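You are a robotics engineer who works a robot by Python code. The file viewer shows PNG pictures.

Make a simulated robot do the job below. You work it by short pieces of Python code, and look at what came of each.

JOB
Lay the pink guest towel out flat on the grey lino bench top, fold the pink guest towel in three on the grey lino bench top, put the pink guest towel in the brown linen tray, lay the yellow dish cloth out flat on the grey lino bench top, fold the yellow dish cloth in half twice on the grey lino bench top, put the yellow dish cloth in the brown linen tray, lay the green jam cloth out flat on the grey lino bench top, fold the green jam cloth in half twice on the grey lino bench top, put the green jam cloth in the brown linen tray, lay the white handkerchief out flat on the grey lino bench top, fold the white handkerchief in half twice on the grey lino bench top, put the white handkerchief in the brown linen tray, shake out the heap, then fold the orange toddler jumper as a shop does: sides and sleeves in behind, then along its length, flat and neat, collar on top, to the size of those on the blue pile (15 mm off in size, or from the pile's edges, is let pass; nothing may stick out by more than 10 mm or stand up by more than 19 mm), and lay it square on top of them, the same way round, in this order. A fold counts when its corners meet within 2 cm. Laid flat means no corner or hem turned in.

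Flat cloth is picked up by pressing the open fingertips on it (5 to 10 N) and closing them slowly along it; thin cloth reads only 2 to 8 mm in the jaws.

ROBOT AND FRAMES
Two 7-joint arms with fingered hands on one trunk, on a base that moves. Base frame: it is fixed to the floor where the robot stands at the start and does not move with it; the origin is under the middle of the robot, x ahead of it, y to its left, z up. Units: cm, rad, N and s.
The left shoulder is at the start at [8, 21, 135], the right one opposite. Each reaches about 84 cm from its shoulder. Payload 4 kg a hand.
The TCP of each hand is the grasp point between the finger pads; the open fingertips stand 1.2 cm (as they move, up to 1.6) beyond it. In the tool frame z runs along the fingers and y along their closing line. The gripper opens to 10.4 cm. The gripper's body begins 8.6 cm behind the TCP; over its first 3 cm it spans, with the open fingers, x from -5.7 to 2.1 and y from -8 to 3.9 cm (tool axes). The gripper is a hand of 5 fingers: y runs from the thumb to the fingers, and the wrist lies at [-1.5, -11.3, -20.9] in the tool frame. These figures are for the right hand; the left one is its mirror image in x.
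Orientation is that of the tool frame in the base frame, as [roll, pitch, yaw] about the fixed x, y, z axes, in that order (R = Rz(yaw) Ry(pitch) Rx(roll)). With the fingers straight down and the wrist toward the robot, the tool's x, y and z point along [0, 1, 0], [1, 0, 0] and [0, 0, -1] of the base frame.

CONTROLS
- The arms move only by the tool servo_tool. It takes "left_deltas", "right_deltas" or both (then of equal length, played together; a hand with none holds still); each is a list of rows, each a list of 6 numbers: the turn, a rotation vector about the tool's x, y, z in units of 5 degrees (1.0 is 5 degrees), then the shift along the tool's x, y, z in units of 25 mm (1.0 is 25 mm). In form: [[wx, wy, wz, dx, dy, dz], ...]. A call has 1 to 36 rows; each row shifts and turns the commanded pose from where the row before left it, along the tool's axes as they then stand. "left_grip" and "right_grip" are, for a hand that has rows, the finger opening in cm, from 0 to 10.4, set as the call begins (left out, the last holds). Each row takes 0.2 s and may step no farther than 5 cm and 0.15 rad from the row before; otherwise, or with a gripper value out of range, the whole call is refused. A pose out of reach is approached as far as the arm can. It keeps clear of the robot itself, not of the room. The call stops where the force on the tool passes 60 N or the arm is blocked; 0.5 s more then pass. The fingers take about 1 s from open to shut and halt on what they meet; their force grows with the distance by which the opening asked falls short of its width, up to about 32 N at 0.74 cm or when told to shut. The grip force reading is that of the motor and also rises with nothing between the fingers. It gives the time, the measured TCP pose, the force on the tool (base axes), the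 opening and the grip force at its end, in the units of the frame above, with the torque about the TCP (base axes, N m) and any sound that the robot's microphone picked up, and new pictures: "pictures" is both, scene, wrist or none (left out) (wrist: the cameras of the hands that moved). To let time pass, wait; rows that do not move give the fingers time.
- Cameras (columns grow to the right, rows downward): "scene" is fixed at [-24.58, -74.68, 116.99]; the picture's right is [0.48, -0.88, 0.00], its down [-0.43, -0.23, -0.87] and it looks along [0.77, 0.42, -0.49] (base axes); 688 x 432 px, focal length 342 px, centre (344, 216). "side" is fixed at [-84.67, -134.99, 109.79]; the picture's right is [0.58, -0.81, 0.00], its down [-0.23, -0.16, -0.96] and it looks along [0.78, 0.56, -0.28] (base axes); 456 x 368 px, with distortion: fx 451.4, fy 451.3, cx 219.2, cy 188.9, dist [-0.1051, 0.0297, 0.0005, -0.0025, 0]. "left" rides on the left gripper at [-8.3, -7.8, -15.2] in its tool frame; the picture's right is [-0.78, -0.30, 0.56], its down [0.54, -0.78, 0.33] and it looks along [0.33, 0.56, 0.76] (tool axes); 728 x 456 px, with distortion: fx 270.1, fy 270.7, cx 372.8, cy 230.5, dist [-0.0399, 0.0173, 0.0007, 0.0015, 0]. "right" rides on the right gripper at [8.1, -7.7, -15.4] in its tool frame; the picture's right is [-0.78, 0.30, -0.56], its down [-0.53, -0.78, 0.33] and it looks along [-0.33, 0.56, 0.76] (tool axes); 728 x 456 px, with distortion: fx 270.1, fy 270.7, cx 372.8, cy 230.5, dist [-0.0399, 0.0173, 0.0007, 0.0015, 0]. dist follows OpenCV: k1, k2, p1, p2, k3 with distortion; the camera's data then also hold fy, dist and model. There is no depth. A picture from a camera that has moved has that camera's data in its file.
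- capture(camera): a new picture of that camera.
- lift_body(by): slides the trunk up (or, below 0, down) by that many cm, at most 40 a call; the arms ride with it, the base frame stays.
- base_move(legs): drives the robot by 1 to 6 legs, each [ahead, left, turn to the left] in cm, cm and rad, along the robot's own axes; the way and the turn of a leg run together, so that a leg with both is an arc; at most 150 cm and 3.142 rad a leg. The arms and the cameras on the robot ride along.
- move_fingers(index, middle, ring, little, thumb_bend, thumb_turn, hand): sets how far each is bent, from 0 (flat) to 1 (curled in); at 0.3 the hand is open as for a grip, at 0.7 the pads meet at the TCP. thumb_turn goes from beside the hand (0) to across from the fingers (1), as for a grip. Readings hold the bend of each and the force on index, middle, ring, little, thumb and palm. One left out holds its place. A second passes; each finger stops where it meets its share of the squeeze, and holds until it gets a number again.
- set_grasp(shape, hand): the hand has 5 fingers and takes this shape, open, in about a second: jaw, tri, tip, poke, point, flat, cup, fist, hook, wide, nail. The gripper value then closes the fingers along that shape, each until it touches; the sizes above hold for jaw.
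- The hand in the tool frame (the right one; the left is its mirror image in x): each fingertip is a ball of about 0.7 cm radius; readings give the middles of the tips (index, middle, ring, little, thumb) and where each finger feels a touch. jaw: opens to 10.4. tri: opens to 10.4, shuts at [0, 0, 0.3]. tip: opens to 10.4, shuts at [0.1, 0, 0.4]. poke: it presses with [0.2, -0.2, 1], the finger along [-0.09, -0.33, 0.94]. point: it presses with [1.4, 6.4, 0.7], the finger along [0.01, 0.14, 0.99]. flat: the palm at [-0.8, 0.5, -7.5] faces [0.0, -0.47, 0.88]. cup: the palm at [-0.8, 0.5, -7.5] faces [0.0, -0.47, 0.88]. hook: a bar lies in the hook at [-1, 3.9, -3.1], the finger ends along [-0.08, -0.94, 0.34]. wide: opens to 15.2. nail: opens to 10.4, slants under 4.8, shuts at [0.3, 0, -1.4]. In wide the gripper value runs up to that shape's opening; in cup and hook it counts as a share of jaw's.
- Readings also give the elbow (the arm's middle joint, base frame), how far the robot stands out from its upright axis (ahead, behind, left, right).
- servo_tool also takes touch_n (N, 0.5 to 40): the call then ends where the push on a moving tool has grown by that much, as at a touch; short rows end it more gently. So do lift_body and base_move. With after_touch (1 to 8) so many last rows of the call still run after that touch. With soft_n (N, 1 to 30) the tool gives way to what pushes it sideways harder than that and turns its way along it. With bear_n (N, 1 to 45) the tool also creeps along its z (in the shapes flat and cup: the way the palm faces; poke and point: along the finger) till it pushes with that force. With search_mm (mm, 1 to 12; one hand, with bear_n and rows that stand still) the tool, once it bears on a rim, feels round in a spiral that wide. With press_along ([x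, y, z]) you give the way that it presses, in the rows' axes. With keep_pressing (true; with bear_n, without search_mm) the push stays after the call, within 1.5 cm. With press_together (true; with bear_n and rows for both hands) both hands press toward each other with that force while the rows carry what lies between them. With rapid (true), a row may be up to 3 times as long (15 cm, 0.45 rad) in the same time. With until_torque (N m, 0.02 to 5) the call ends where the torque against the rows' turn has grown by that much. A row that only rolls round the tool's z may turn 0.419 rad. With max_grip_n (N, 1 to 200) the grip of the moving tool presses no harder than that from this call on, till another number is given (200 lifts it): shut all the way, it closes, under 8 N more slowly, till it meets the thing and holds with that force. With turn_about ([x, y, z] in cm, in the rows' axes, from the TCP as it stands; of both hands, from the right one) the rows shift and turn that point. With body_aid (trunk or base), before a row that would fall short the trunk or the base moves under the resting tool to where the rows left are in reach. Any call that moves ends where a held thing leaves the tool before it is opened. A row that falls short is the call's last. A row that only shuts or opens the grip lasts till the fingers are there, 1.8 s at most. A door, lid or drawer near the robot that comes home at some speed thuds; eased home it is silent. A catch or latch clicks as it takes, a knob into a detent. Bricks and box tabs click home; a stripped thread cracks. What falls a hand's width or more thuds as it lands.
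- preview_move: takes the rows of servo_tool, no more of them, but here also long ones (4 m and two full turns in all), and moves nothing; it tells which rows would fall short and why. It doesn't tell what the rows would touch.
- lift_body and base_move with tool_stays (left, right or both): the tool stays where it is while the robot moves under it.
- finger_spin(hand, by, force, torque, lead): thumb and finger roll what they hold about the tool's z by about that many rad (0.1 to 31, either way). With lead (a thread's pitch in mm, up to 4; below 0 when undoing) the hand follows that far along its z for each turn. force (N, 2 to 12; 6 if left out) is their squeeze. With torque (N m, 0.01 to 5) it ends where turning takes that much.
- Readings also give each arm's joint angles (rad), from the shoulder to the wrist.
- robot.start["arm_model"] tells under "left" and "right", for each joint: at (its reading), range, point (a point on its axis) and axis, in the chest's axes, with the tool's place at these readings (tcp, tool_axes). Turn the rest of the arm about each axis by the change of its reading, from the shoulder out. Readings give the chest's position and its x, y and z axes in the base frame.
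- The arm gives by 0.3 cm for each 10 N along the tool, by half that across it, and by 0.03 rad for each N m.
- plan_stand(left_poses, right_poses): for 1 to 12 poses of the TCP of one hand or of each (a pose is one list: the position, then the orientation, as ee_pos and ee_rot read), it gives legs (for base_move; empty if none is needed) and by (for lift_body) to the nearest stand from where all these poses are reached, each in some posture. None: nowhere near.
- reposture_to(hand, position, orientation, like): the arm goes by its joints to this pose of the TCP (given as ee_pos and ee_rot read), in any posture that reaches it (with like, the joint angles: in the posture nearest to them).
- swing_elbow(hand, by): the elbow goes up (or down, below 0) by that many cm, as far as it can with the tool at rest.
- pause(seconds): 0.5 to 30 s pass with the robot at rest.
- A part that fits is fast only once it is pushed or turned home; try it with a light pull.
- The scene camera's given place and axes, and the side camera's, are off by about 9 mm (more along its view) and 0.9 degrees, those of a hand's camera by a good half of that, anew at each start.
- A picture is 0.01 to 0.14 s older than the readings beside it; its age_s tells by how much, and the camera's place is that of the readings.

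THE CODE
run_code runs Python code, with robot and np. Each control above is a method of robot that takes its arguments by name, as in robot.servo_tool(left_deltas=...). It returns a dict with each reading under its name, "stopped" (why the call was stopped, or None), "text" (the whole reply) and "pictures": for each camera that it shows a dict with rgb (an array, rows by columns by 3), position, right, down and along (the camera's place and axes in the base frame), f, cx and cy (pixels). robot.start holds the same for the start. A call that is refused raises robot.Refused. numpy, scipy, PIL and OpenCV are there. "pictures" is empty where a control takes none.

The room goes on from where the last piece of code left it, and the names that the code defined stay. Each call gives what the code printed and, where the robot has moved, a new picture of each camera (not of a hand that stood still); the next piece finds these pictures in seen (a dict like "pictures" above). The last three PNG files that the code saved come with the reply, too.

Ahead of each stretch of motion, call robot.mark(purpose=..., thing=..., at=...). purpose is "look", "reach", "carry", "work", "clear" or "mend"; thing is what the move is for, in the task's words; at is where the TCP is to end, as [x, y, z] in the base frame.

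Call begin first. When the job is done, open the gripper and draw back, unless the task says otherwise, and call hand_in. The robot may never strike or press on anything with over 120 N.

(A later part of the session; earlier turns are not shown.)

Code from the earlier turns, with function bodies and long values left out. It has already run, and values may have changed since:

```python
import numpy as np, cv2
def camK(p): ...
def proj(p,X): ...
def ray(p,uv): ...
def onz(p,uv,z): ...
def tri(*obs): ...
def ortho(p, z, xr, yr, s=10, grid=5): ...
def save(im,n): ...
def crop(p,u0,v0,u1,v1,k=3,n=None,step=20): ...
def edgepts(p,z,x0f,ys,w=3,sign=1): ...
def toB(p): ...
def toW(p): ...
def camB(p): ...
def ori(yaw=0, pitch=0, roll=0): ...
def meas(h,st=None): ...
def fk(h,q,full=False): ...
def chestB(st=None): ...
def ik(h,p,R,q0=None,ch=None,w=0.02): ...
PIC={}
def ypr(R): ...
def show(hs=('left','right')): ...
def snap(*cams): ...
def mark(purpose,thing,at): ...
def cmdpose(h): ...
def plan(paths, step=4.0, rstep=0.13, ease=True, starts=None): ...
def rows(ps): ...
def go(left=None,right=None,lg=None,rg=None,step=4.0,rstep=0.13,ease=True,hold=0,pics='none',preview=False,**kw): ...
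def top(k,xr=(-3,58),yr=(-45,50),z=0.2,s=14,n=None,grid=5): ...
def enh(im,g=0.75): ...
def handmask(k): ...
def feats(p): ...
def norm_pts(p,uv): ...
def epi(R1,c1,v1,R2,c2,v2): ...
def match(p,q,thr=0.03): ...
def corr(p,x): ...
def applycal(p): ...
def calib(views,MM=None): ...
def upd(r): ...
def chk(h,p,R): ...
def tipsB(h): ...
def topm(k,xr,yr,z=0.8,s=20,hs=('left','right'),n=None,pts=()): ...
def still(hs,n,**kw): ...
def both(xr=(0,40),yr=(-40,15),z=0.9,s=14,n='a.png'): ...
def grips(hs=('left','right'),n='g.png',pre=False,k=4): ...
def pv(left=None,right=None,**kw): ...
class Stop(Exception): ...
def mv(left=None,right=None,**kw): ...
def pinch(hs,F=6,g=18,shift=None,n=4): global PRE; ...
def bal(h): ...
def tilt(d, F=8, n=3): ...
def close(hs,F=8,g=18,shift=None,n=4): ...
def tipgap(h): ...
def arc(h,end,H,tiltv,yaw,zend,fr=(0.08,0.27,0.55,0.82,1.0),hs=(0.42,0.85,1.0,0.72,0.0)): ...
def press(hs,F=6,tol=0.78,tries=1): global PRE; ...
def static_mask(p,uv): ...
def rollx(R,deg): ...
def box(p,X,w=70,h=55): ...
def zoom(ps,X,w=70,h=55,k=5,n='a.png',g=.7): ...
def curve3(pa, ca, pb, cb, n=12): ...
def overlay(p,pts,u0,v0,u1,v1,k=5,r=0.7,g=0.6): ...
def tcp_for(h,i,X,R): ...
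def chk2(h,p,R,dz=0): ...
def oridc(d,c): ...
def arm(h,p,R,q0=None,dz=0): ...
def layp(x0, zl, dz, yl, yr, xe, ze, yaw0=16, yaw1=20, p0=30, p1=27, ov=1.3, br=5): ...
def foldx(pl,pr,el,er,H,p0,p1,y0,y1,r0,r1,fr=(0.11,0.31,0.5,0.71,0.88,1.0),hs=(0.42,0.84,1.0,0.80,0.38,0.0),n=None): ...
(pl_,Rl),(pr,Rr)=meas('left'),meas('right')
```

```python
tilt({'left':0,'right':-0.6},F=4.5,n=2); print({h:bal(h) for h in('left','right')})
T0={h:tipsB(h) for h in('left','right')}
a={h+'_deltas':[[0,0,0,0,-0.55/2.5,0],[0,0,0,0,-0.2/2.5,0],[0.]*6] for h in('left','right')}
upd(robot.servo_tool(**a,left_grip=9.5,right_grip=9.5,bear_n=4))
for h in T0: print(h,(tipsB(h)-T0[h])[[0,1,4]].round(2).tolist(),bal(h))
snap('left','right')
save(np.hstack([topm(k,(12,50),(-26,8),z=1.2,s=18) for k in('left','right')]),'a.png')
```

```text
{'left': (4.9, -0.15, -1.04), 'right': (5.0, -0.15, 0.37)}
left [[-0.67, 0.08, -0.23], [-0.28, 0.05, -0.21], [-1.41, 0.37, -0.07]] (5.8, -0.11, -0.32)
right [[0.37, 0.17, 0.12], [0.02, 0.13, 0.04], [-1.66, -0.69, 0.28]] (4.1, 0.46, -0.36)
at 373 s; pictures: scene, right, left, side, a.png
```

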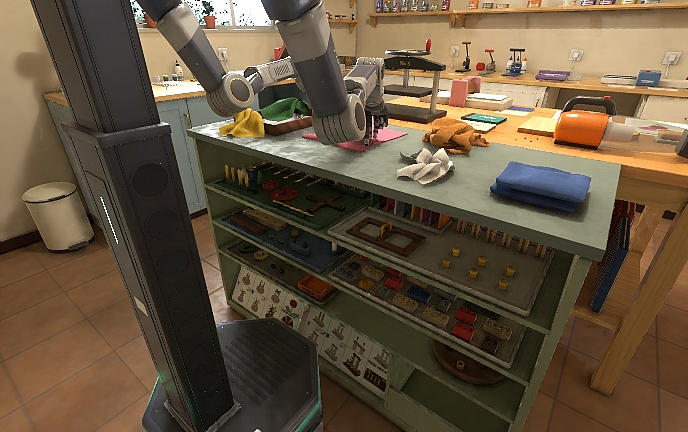

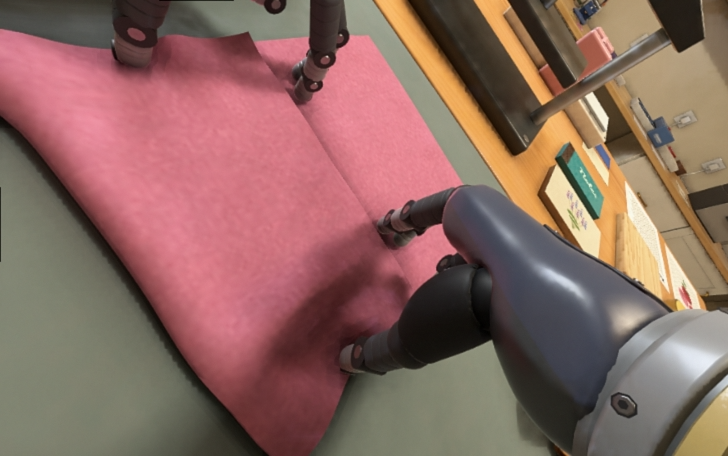

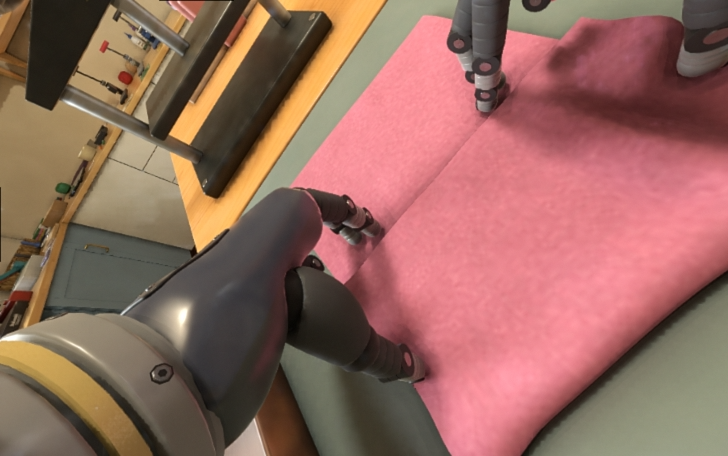

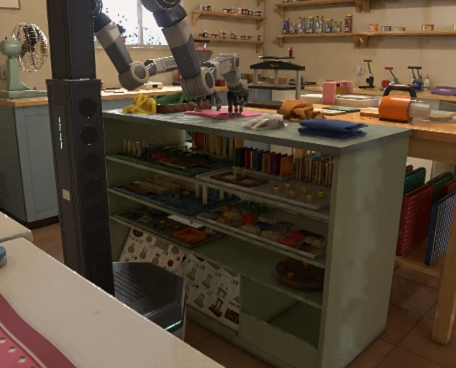

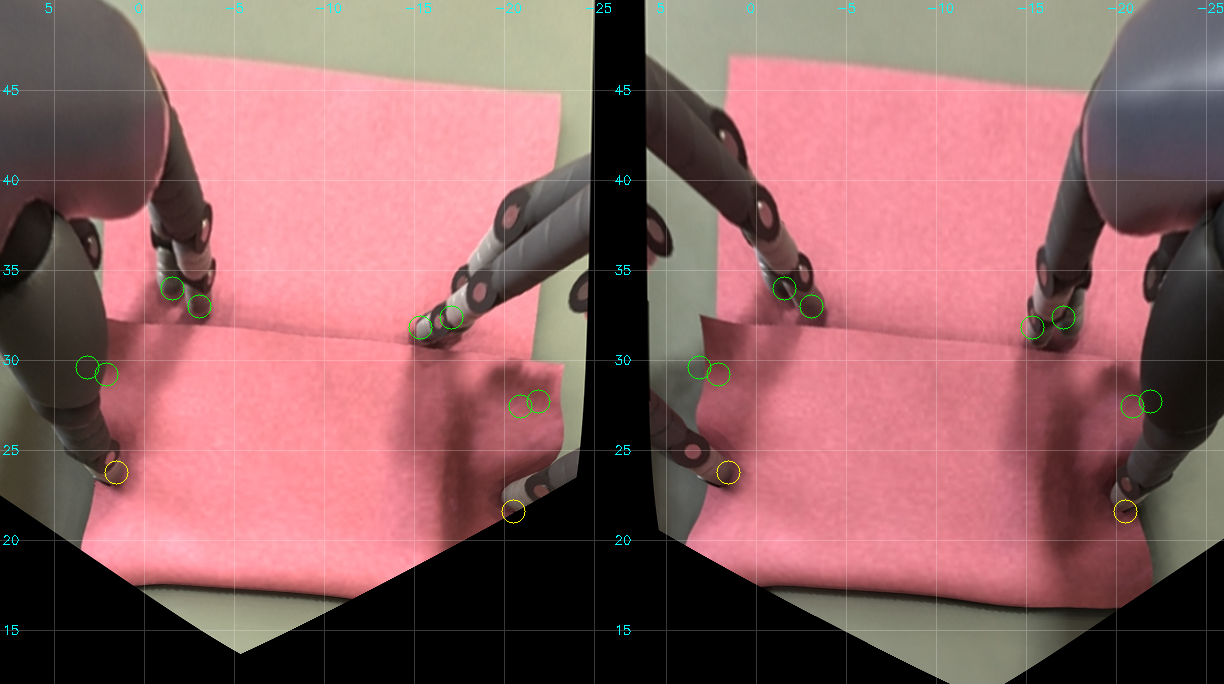

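```python
(pl_,Rl),(pr,Rr)=meas('left'),meas('right')
mark('clear','pink guest towel',[36,-0.5,12])
mv(left=[(pl_+[0,0,2.5],Rl),([35,-0.7,12],ori(-22,-4))],right=[(pr+[0,0,2.5],Rr),([33.5,-19.5,12],ori(22,-4))],step=3)
show(); snap('left','right')
both((12,50),(-28,10),z=1.2,s=17)
```

```text
stopped: stopped in row 3 (right hand): the held thing left the tool; the commanded pose is now the measured one
left p [28.63 -0.43  4.91] ypr [-22.   -1.4   0.1] F [0.  0.  0.3] gap 9.47 gf 0.0 ff [0.1, 0.1, 0.0, 0.0, 0.0, 0.1] elb [-10.   0.  19.]
right p [ 26.87 -18.3    4.88] ypr [22.3 -2.  -0. ] F [ 0.2  0.4 -0.1] gap 9.69 gf 0.0 ff [0.0, 0.0, 0.0, 0.0, 0.0, 0.1] elb [ -9. -35.  17.]
STOPPED stopped in row 3 (right hand): the held thing left the tool; the commanded pose is now the measured one
at 374 s; pictures: scene, right, left, side, a.png
```

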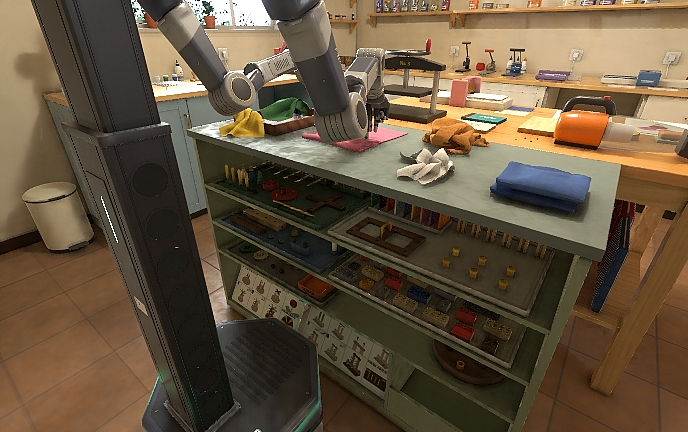

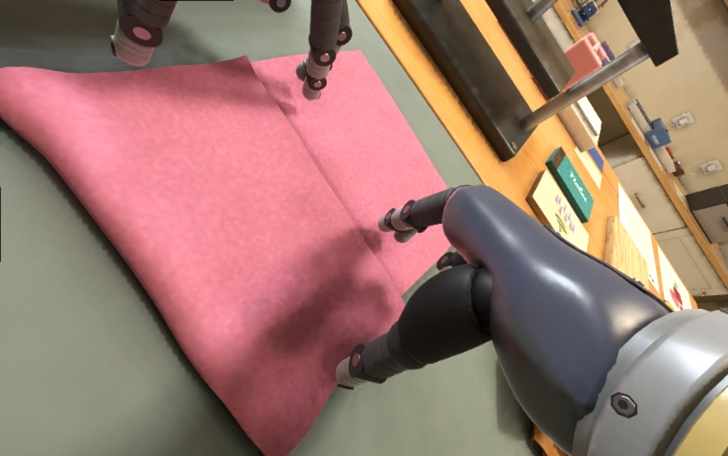

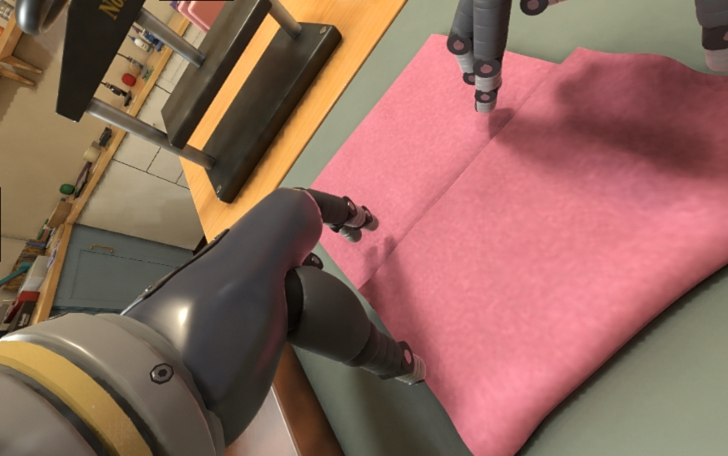

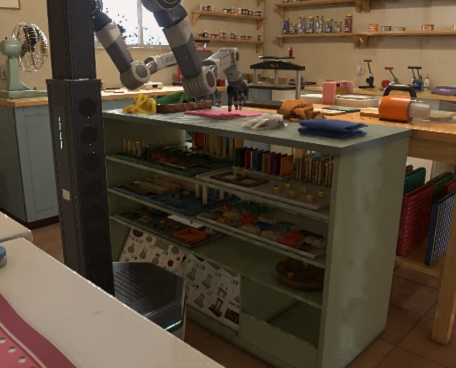

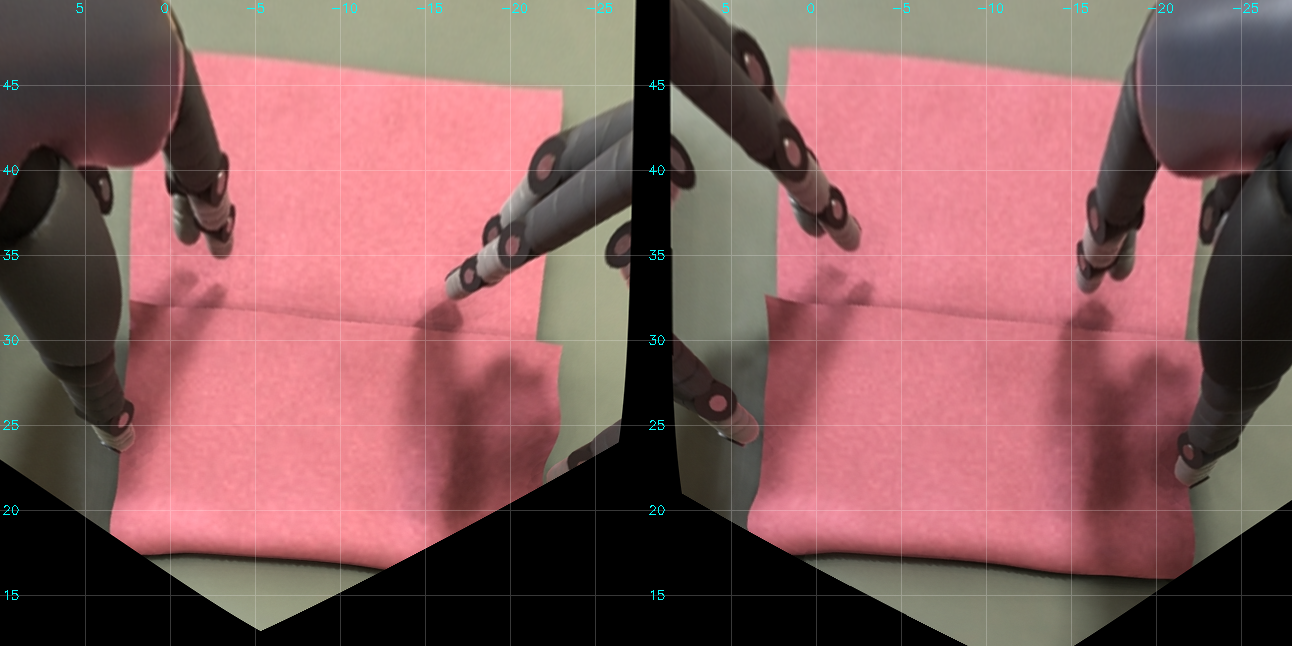

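```python
(pl_,Rl),(pr,Rr)=meas('left'),meas('right')
mark('reach','pink guest towel',[43.3,-0.5,2.6])
mv(left=[([33,-0.5,8],ori(-23,0)),([43.3,-0.5,9],ori(-26,0.6))],right=[([31.5,-19,8],ori(21,0)),([41.5,-20.3,9],ori(18,0.6))],lg=3.8,rg=3.8,step=3.5)
upd(robot.lift_body(by=-5.8)); show(); print(chestB()[0])
snap('left','right')
save(np.hstack([topm(k,(28,52),(-26,8),z=1.0,s=18) for k in('left','right')]),'a.png')
```

```text
left p [43.42 -0.46  3.13] ypr [-26.1   0.8   0.1] F [-1.3 -1.  -0.1] gap 3.79 gf 0.0 ff [0.0, 0.0, 0.0, 0.0, 0.0, 0.0] elb [ 3.  3. 24.]
right p [ 41.58 -20.38   3.23] ypr [17.7  0.7  0.1] F [-1.2  0.   0.4] gap 3.64 gf 0.1 ff [0.1, 0.1, 0.0, 0.1, 0.0, 0.1] elb [  2. -33.  21.]
[-29.82563964 -10.54356635  38.6       ]
at 377 s; pictures: scene, right, left, side, a.png
```

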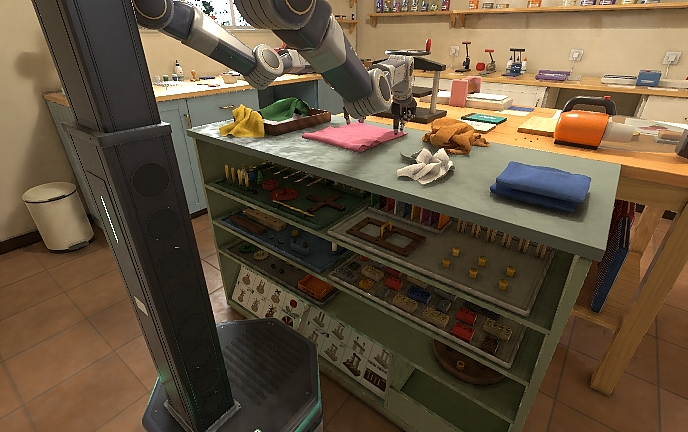

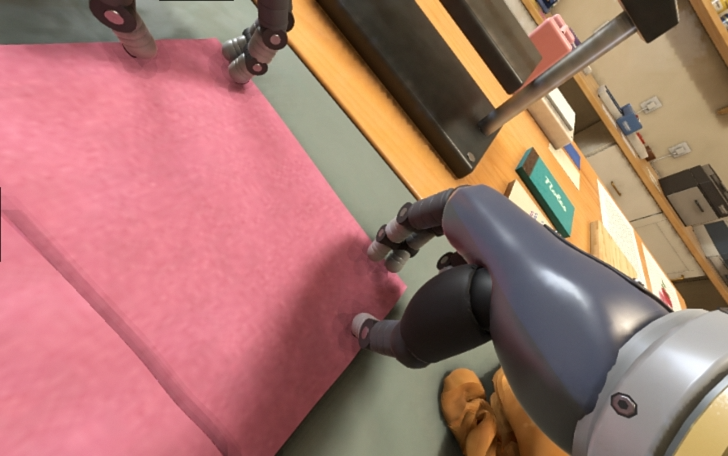

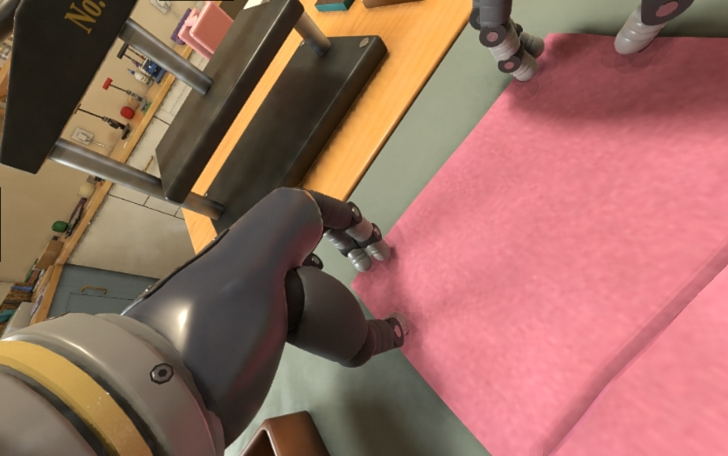

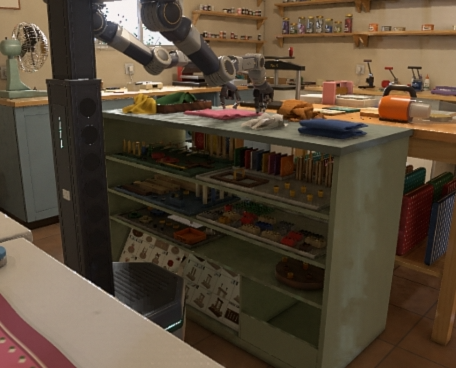

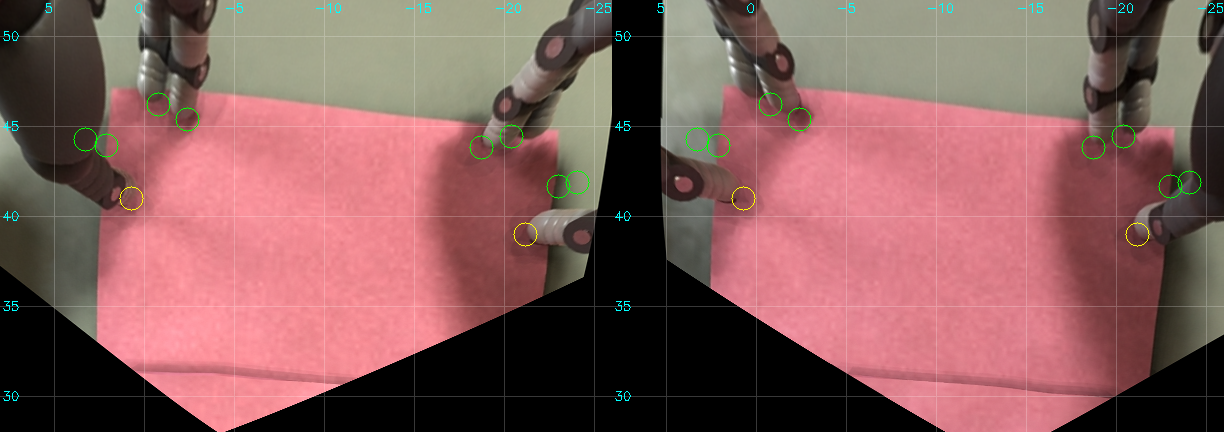

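```python
H=['left','right']
press(H,F=6)
close(H,F=6,g=11,shift={'left':(-1.5,0.55),'right':(-1.6,-0.35)})
grips(H,'g.png',k=4)
```

```text
bal {'left': (4.6, -0.39, 0.56), 'right': (5.6, -0.57, 0.38)}
left pressed [43.36 -0.49  2.52] [-26.0, 0.8, 0.1]
right pressed [ 41.49 -20.26   2.52] [17.7, 0.7, 0.1]
left mid ([2.28, 2.29], (6.6, 0.13, -0.56)) dt 1.3 now [42.1  -0.26  2.61] tipgap [1.61, 1.85] gap 0.0 F [0.7, -4.0, 7.5]
right mid ([3.01, 2.54], (5.5, -0.21, 0.85)) dt 1.3 now [ 40.09 -20.39   2.51] tipgap [1.79, 1.44] gap 0.04 F [2.6, 3.2, 6.4]
at 381 s; pictures: scene, right, left, side, g.png
```

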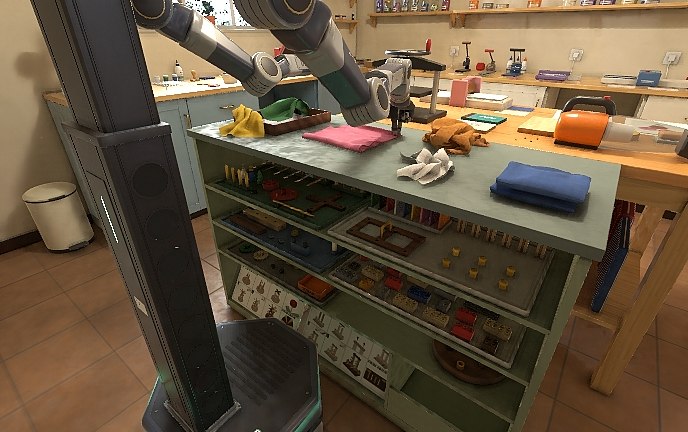

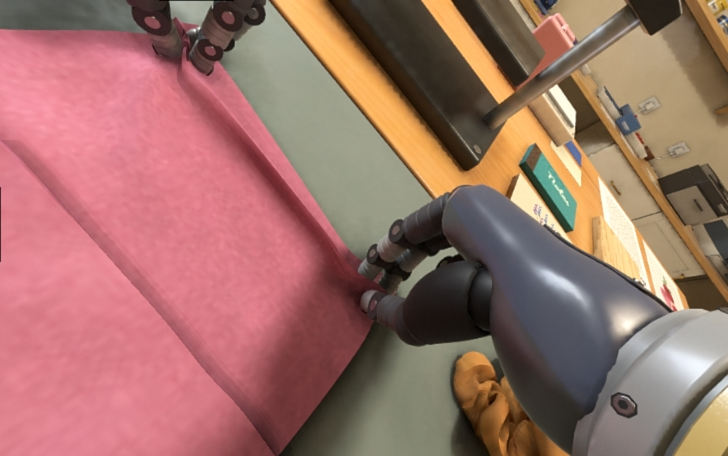

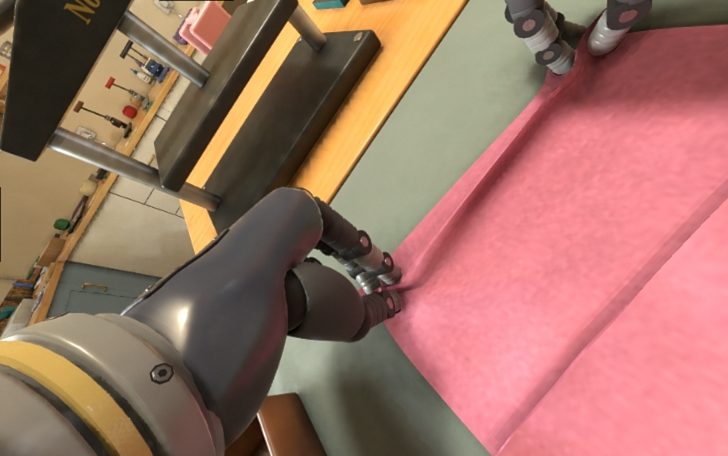

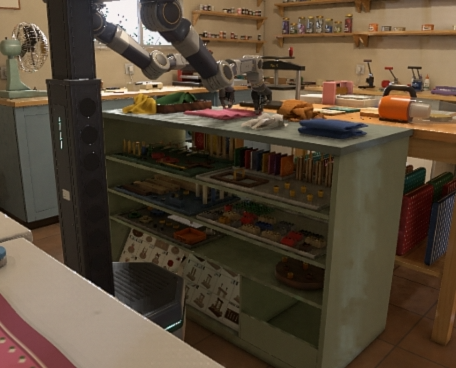

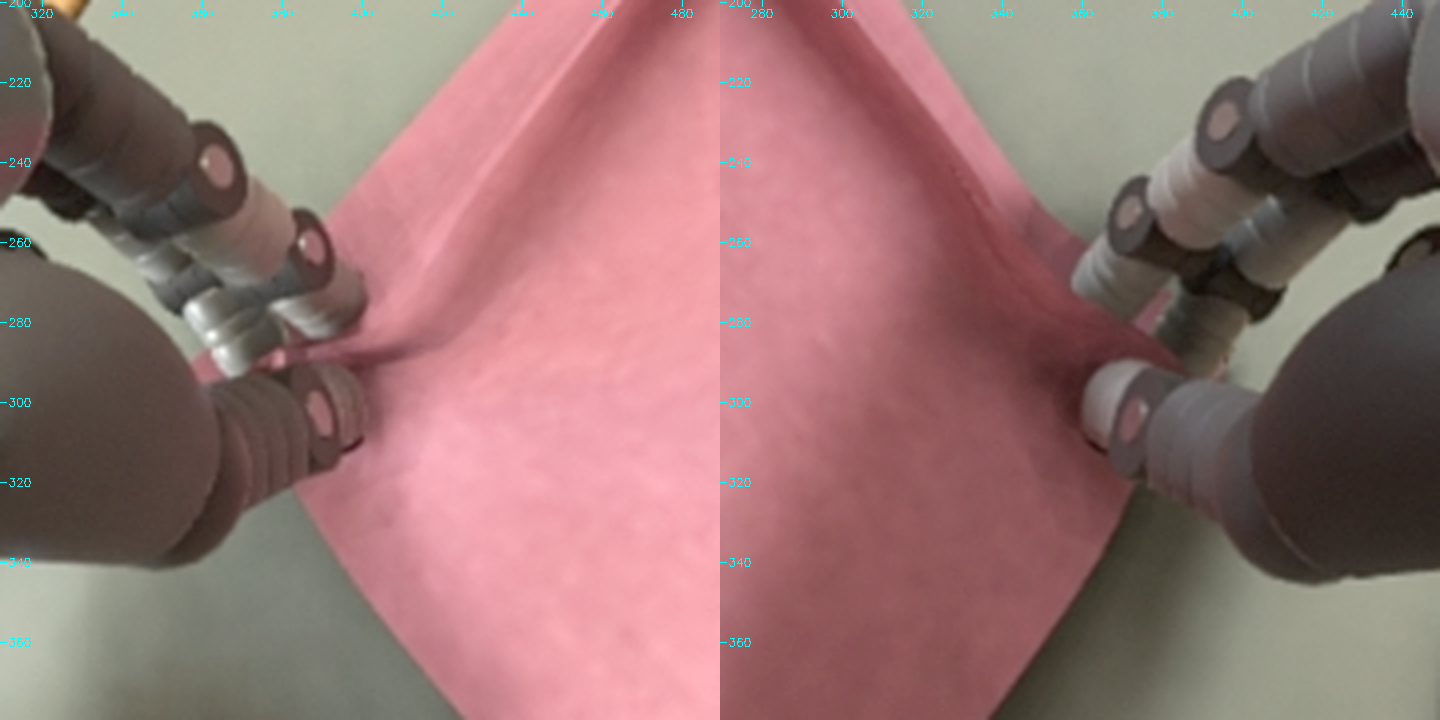

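```python
W=foldx([42.1,-0.45,2.6],[40.1,-20.1,2.6],[22.2,0.7,4.7],[20.6,-18.9,4.7],6.3,0.6,45,22,16,0,0)
for (a,_),(b,_) in zip(W['left'],W['right']): print(a.round(1),b.round(1),np.linalg.norm(a-b).round(1))
mark('work','pink guest towel',[22.2,0.7,4.7])
mv(left=W['left'],right=W['right'],step=2.6,hold=1)
show(); print(tipgap('left'),tipgap('right')); snap('left','right','side','scene')
both((8,42),(-28,10),z=1.7,s=17)
```

```text
[39.9 -0.3  5.5] [ 38.  -20.    5.5] 19.7
[35.9 -0.1  8.5] [ 34.1 -19.7   8.5] 19.7
[32.2  0.1 10. ] [ 30.4 -19.5  10. ] 19.7
[28.   0.4  9.1] [ 26.3 -19.2   9.1] 19.7
[24.6  0.6  6.8] [ 22.9 -19.    6.8] 19.7
[22.2  0.7  4.7] [ 20.6 -18.9   4.7] 19.7
left p [22.19  0.95  4.71] ypr [-15.9  44.6  -0.2] F [ 0.  -0.9 -0.2] gap 0.0 gf 10.4 ff [0.0, 0.1, 0.0, 0.1, 0.0, 0.0] elb [-29.  16.  10.]
right p [ 20.53 -19.16   4.52] ypr [16.5 44.6 -0.4] F [-0.   0.9  0.7] gap 0.04 gf 10.4 ff [0.1, 0.1, 0.0, 0.1, 0.1, 0.0] elb [-31. -31.  10.]
[1.46, 1.67] [1.51, 1.41]
at 384 s; pictures: scene, right, left, side, a.png
```

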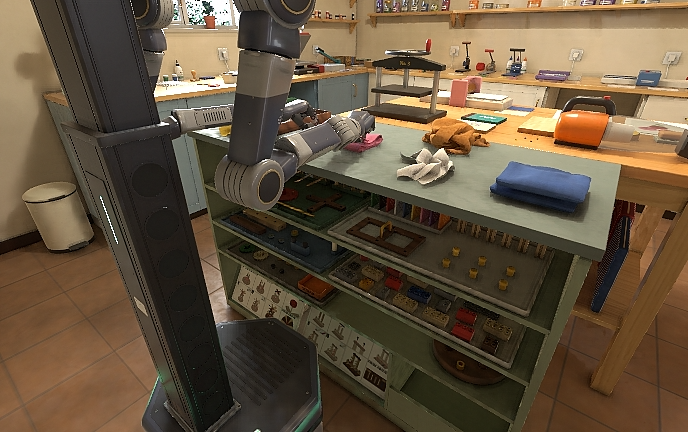

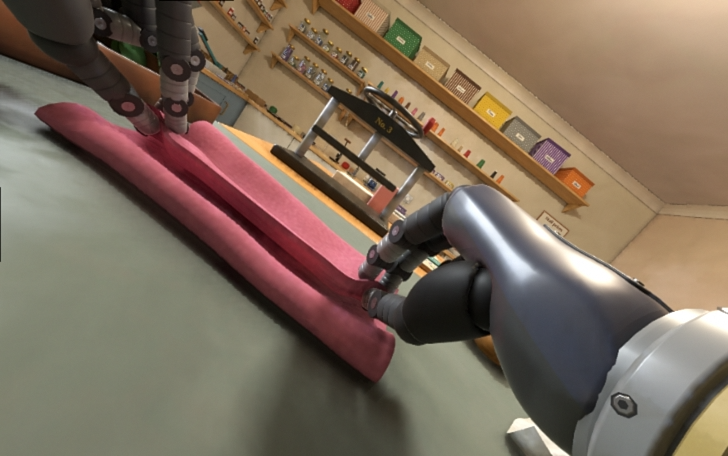

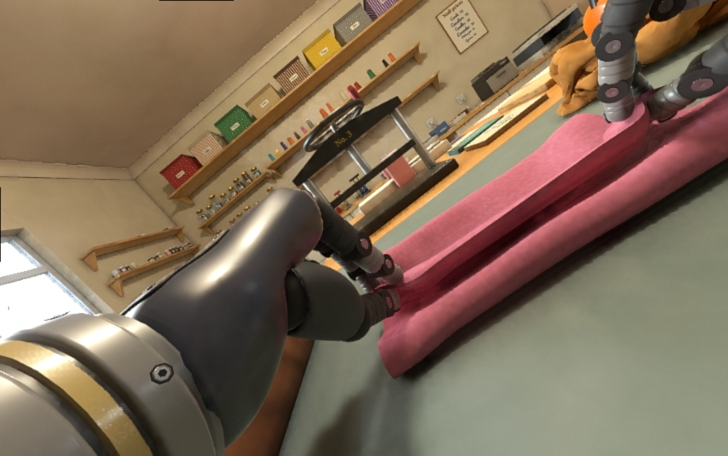

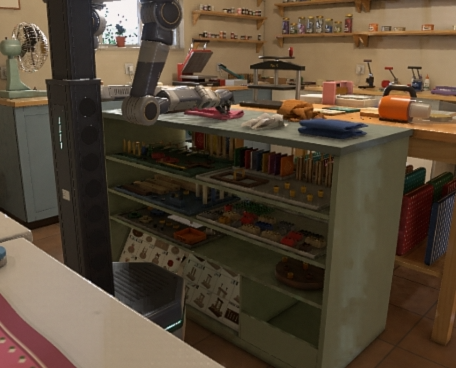

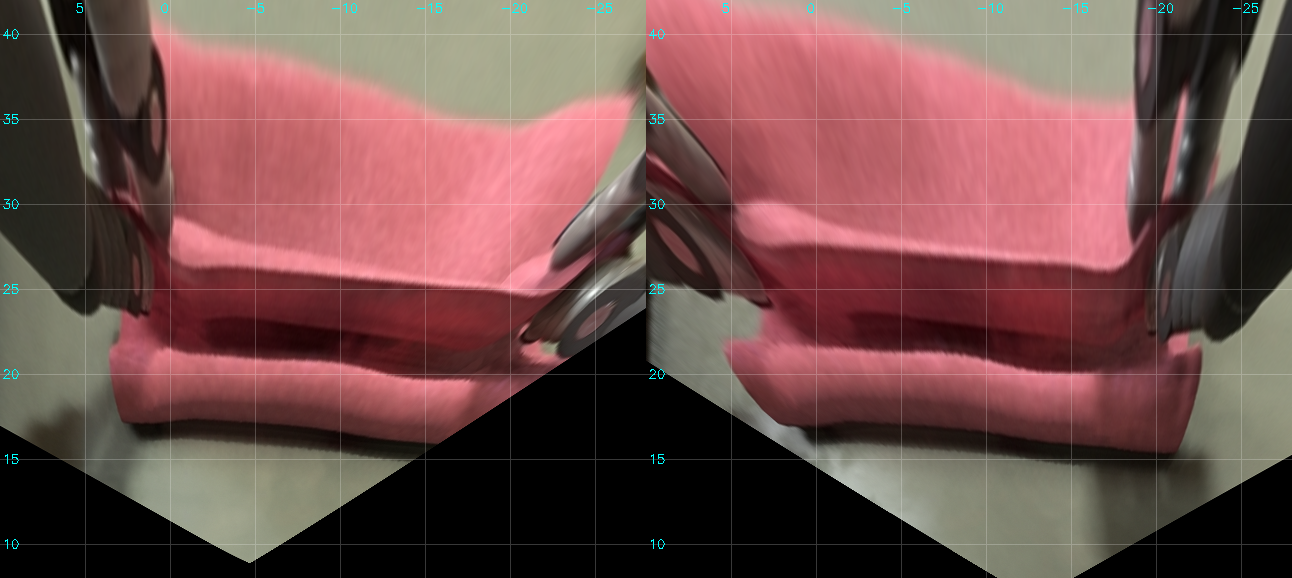

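```python
save(np.hstack([overlay(PIC['right'],tipsB('left'),20,50,240,190,4,g=.7),overlay(PIC['left'],tipsB('right'),508,50,728,190,4,g=.7)]),'a.png')
save(np.hstack([enh(crop(PIC['left'],340,210,480,390,4),.7),enh(crop(PIC['right'],280,210,420,390,4),.7)]),'b.png')
save(np.hstack([enh(crop(PIC['scene'],330,105,400,160,10,step=10),.7),enh(crop(PIC['side'],190,80,260,135,10,step=10),.7)]),'c.png')
```

```text
at 384 s; pictures: a.png, b.png, c.png
```

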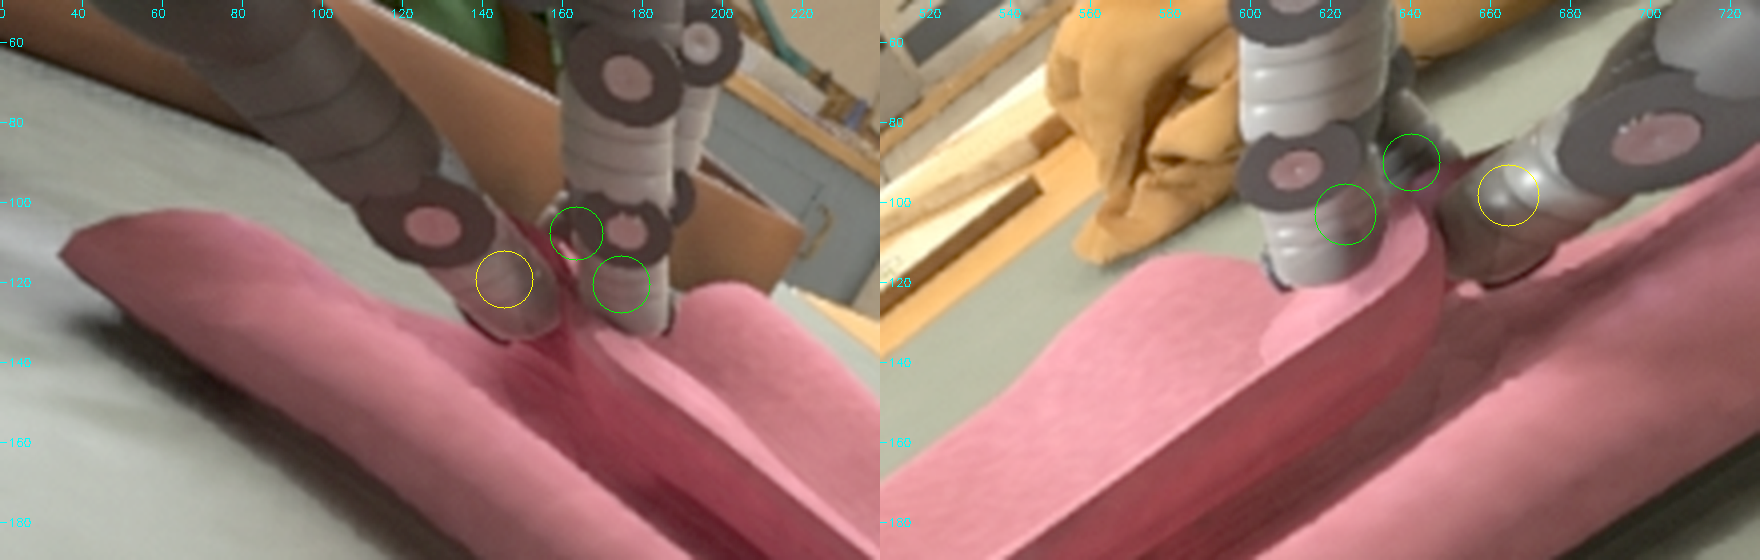

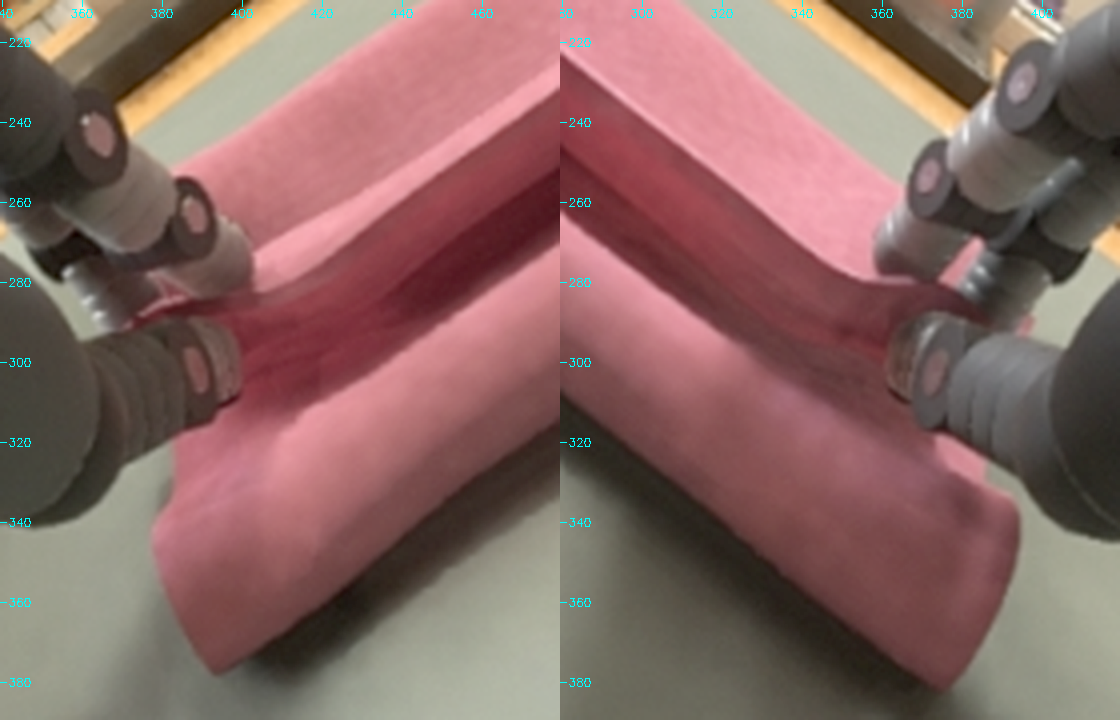

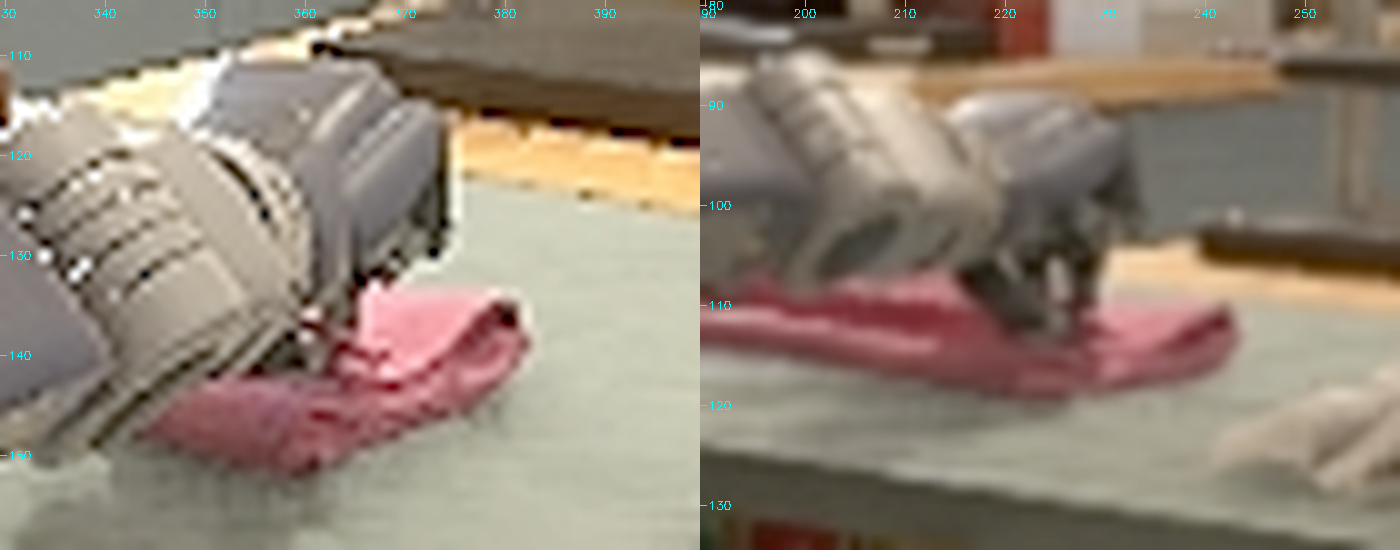

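```python
L,Rr_,S,D=PIC['left'],PIC['right'],PIC['scene'],PIC['side']
X,_=tri((Rr_,(375,382)),(S,(359.5,150.5)),(D,(224,118.5))); print('c1 right',X,_,proj(S,X),proj(D,X))
print('c2 right top',*tri((L,(580,113)),(S,(380,134.7)),(D,(242,110.5))))
print('c1 left',*tri((L,(394,377)),(Rr_,(35,113))))
for z in (3,3.5,4): print(z,onz(Rr_,(203,120),z).round(1),onz(L,(580,113),z).round(1))
for y in (2.0,2.5): 
    c_,v=ray(Rr_,(203,120)); print('left end at y',y,(c_+v*(y-c_[1])/v[1]).round(1))
for y in (-21.3,-21.8): 
    c_,v=ray(L,(580,113)); print('right end at y',y,(c_+v*(y-c_[1])/v[1]).round(1))
```

```text
c1 right [ 17.06390348 -21.72356846   0.09024964] [0.52, 0.46, 0.5] [361.04357577 150.63044296] [223.58603356 117.32613505]
c2 right top [ 28.41529939 -21.53732258   2.63843679] [1.08, 0.42, 0.8]
c1 left [17.70435716  2.94729374  1.41136886] [0.0, 0.0]
3 [36.8  8.1  3. ] [ 31.  -23.5   3. ]
3.5 [34.4  6.4  3.5] [ 29.3 -22.1   3.5]
4 [31.9  4.7  4. ] [ 27.6 -20.8   4. ]
left end at y 2.0 [28.   2.   4.8]
left end at y 2.5 [28.8  2.5  4.6]
right end at y -21.3 [ 28.2 -21.3   3.8]
right end at y -21.8 [ 28.9 -21.8   3.6]
at 384 s; pictures: none, as the robot has not moved
```

```python
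(pl_,Rl),(pr,Rr)=meas('left'),meas('right')
mark('clear','pink guest towel',pl_+[1.3,0,2.2])
go(left=[(pl_+Rl[:,1]*2.5+[-0.4,0,0.3],Rl)],right=[(pr+Rr[:,1]*2.5+[-0.8,0,0.4],Rr)],lg=5,rg=5,hold=2,step=1.5,ease=False)
show(); snap('left','right','side','scene')
save(np.hstack([overlay(PIC['right'],tipsB('left'),0,30,280,230,3,g=.7),overlay(PIC['left'],tipsB('right'),448,30,728,230,3,g=.7)]),'a.png')
```

```text
left p [23.19  0.3   6.56] ypr [-16.1  44.6  -0. ] F [ 0.2  0.6 -0.6] gap 5.03 gf 0.1 ff [0.0, 0.0, 0.0, 0.0, 0.1, 0.1] elb [-27.  15.   9.]
right p [ 21.45 -18.72   6.56] ypr [16.5 44.6 -0.4] F [-0.1  0.3  0.2] gap 4.97 gf 0.0 ff [0.0, 0.0, 0.1, 0.1, 0.0, 0.1] elb [-30. -30.  10.]
at 386 s; pictures: scene, right, left, side, a.png
```

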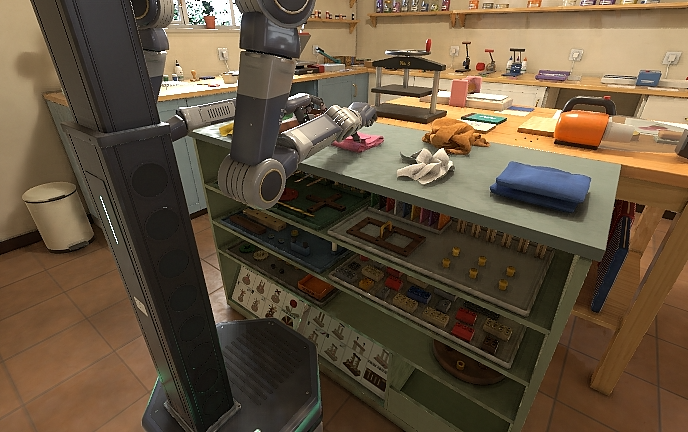

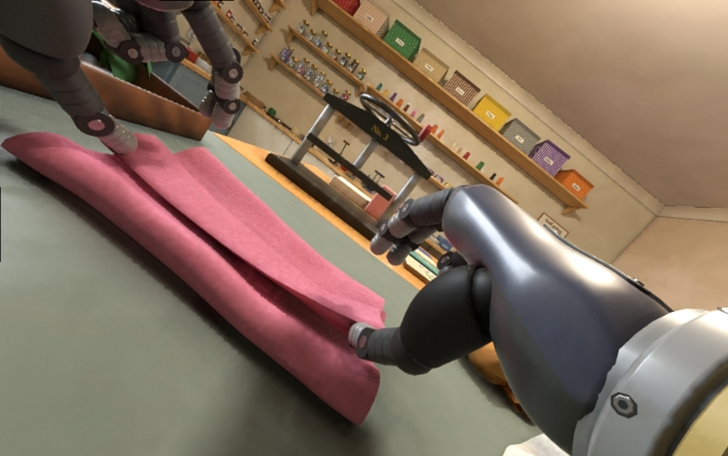

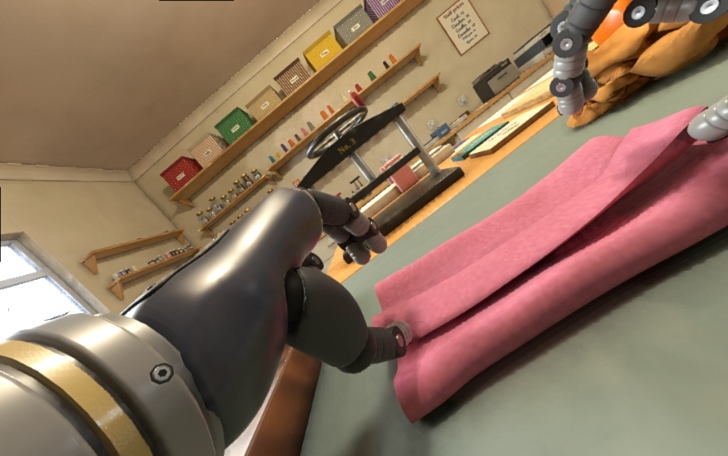

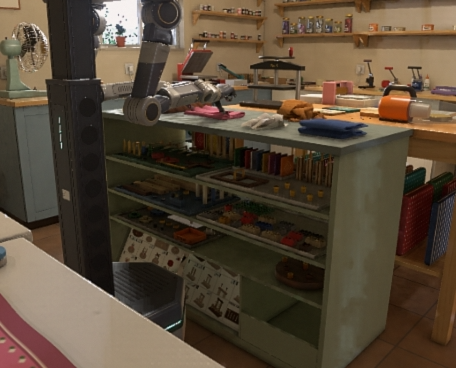

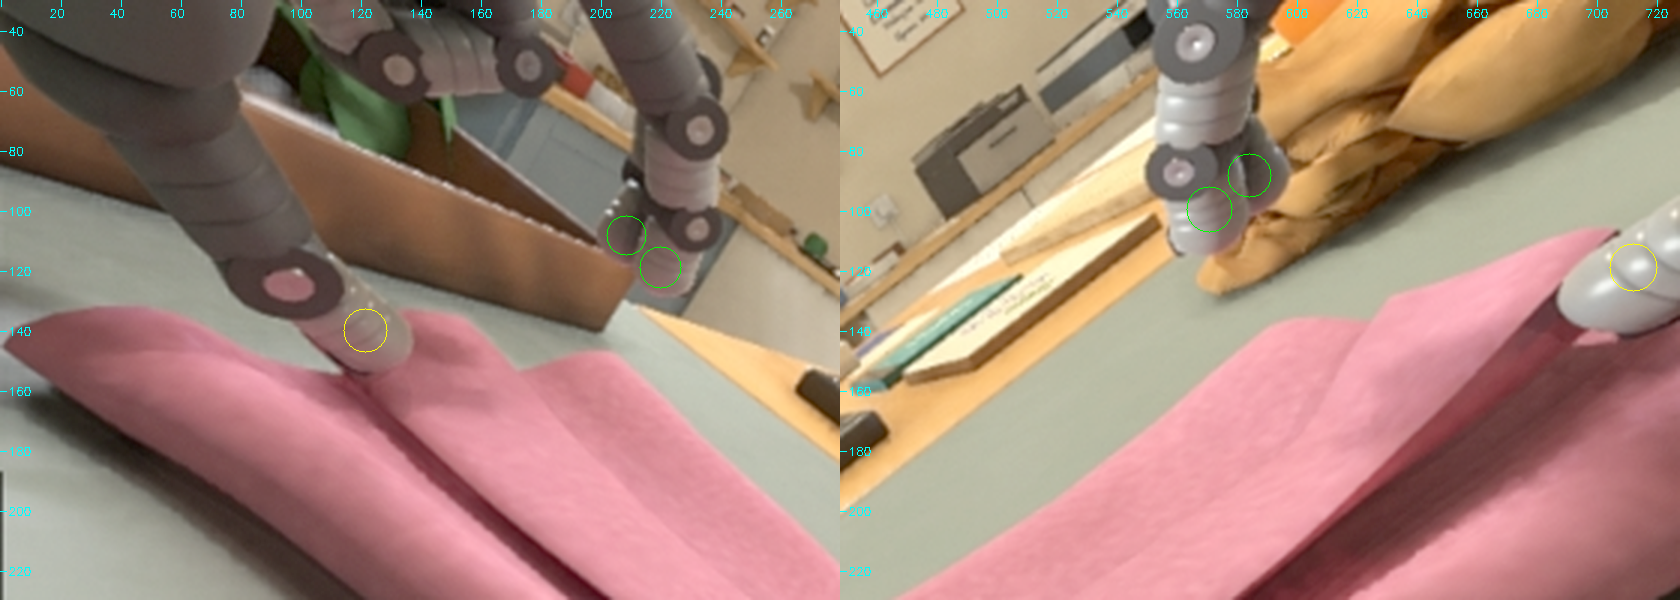

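```python
(pl_,Rl),(pr,Rr)=meas('left'),meas('right')
mark('clear','pink guest towel',[23,0,10])
mv(left=[(pl_+[-1.8,0,1.2],ori(-17,38)),([23,-0.3,10],ori(-22,0))],right=[(pr+[-2,0,1.2],ori(17,38)),([21.7,-19,10],ori(20,0))],step=3)
show(); snap('left','right','side','scene')
both((8,42),(-28,10),z=2.2,s=17)
save(np.hstack([enh(crop(PIC['scene'],300,110,400,160,8,step=10),.7),enh(crop(PIC['side'],170,80,270,130,8,step=10),.7)]),'c.png')
```

```text
left p [23.11 -0.   10.11] ypr [-22.   -0.1   0.2] F [-0.1 -0.9  0.2] gap 5.06 gf 0.0 ff [0.0, 0.0, 0.0, 0.0, 0.0, 0.0] elb [-10.   1.  13.]
right p [ 21.56 -18.95  10.13] ypr [19.9 -0.1 -0.1] F [-1.1 -0.5 -0.6] gap 4.96 gf 0.0 ff [0.0, 0.0, 0.0, 0.1, 0.0, 0.0] elb [ -8. -37.  12.]
at 388 s; pictures: scene, right, left, side, a.png, c.png
```

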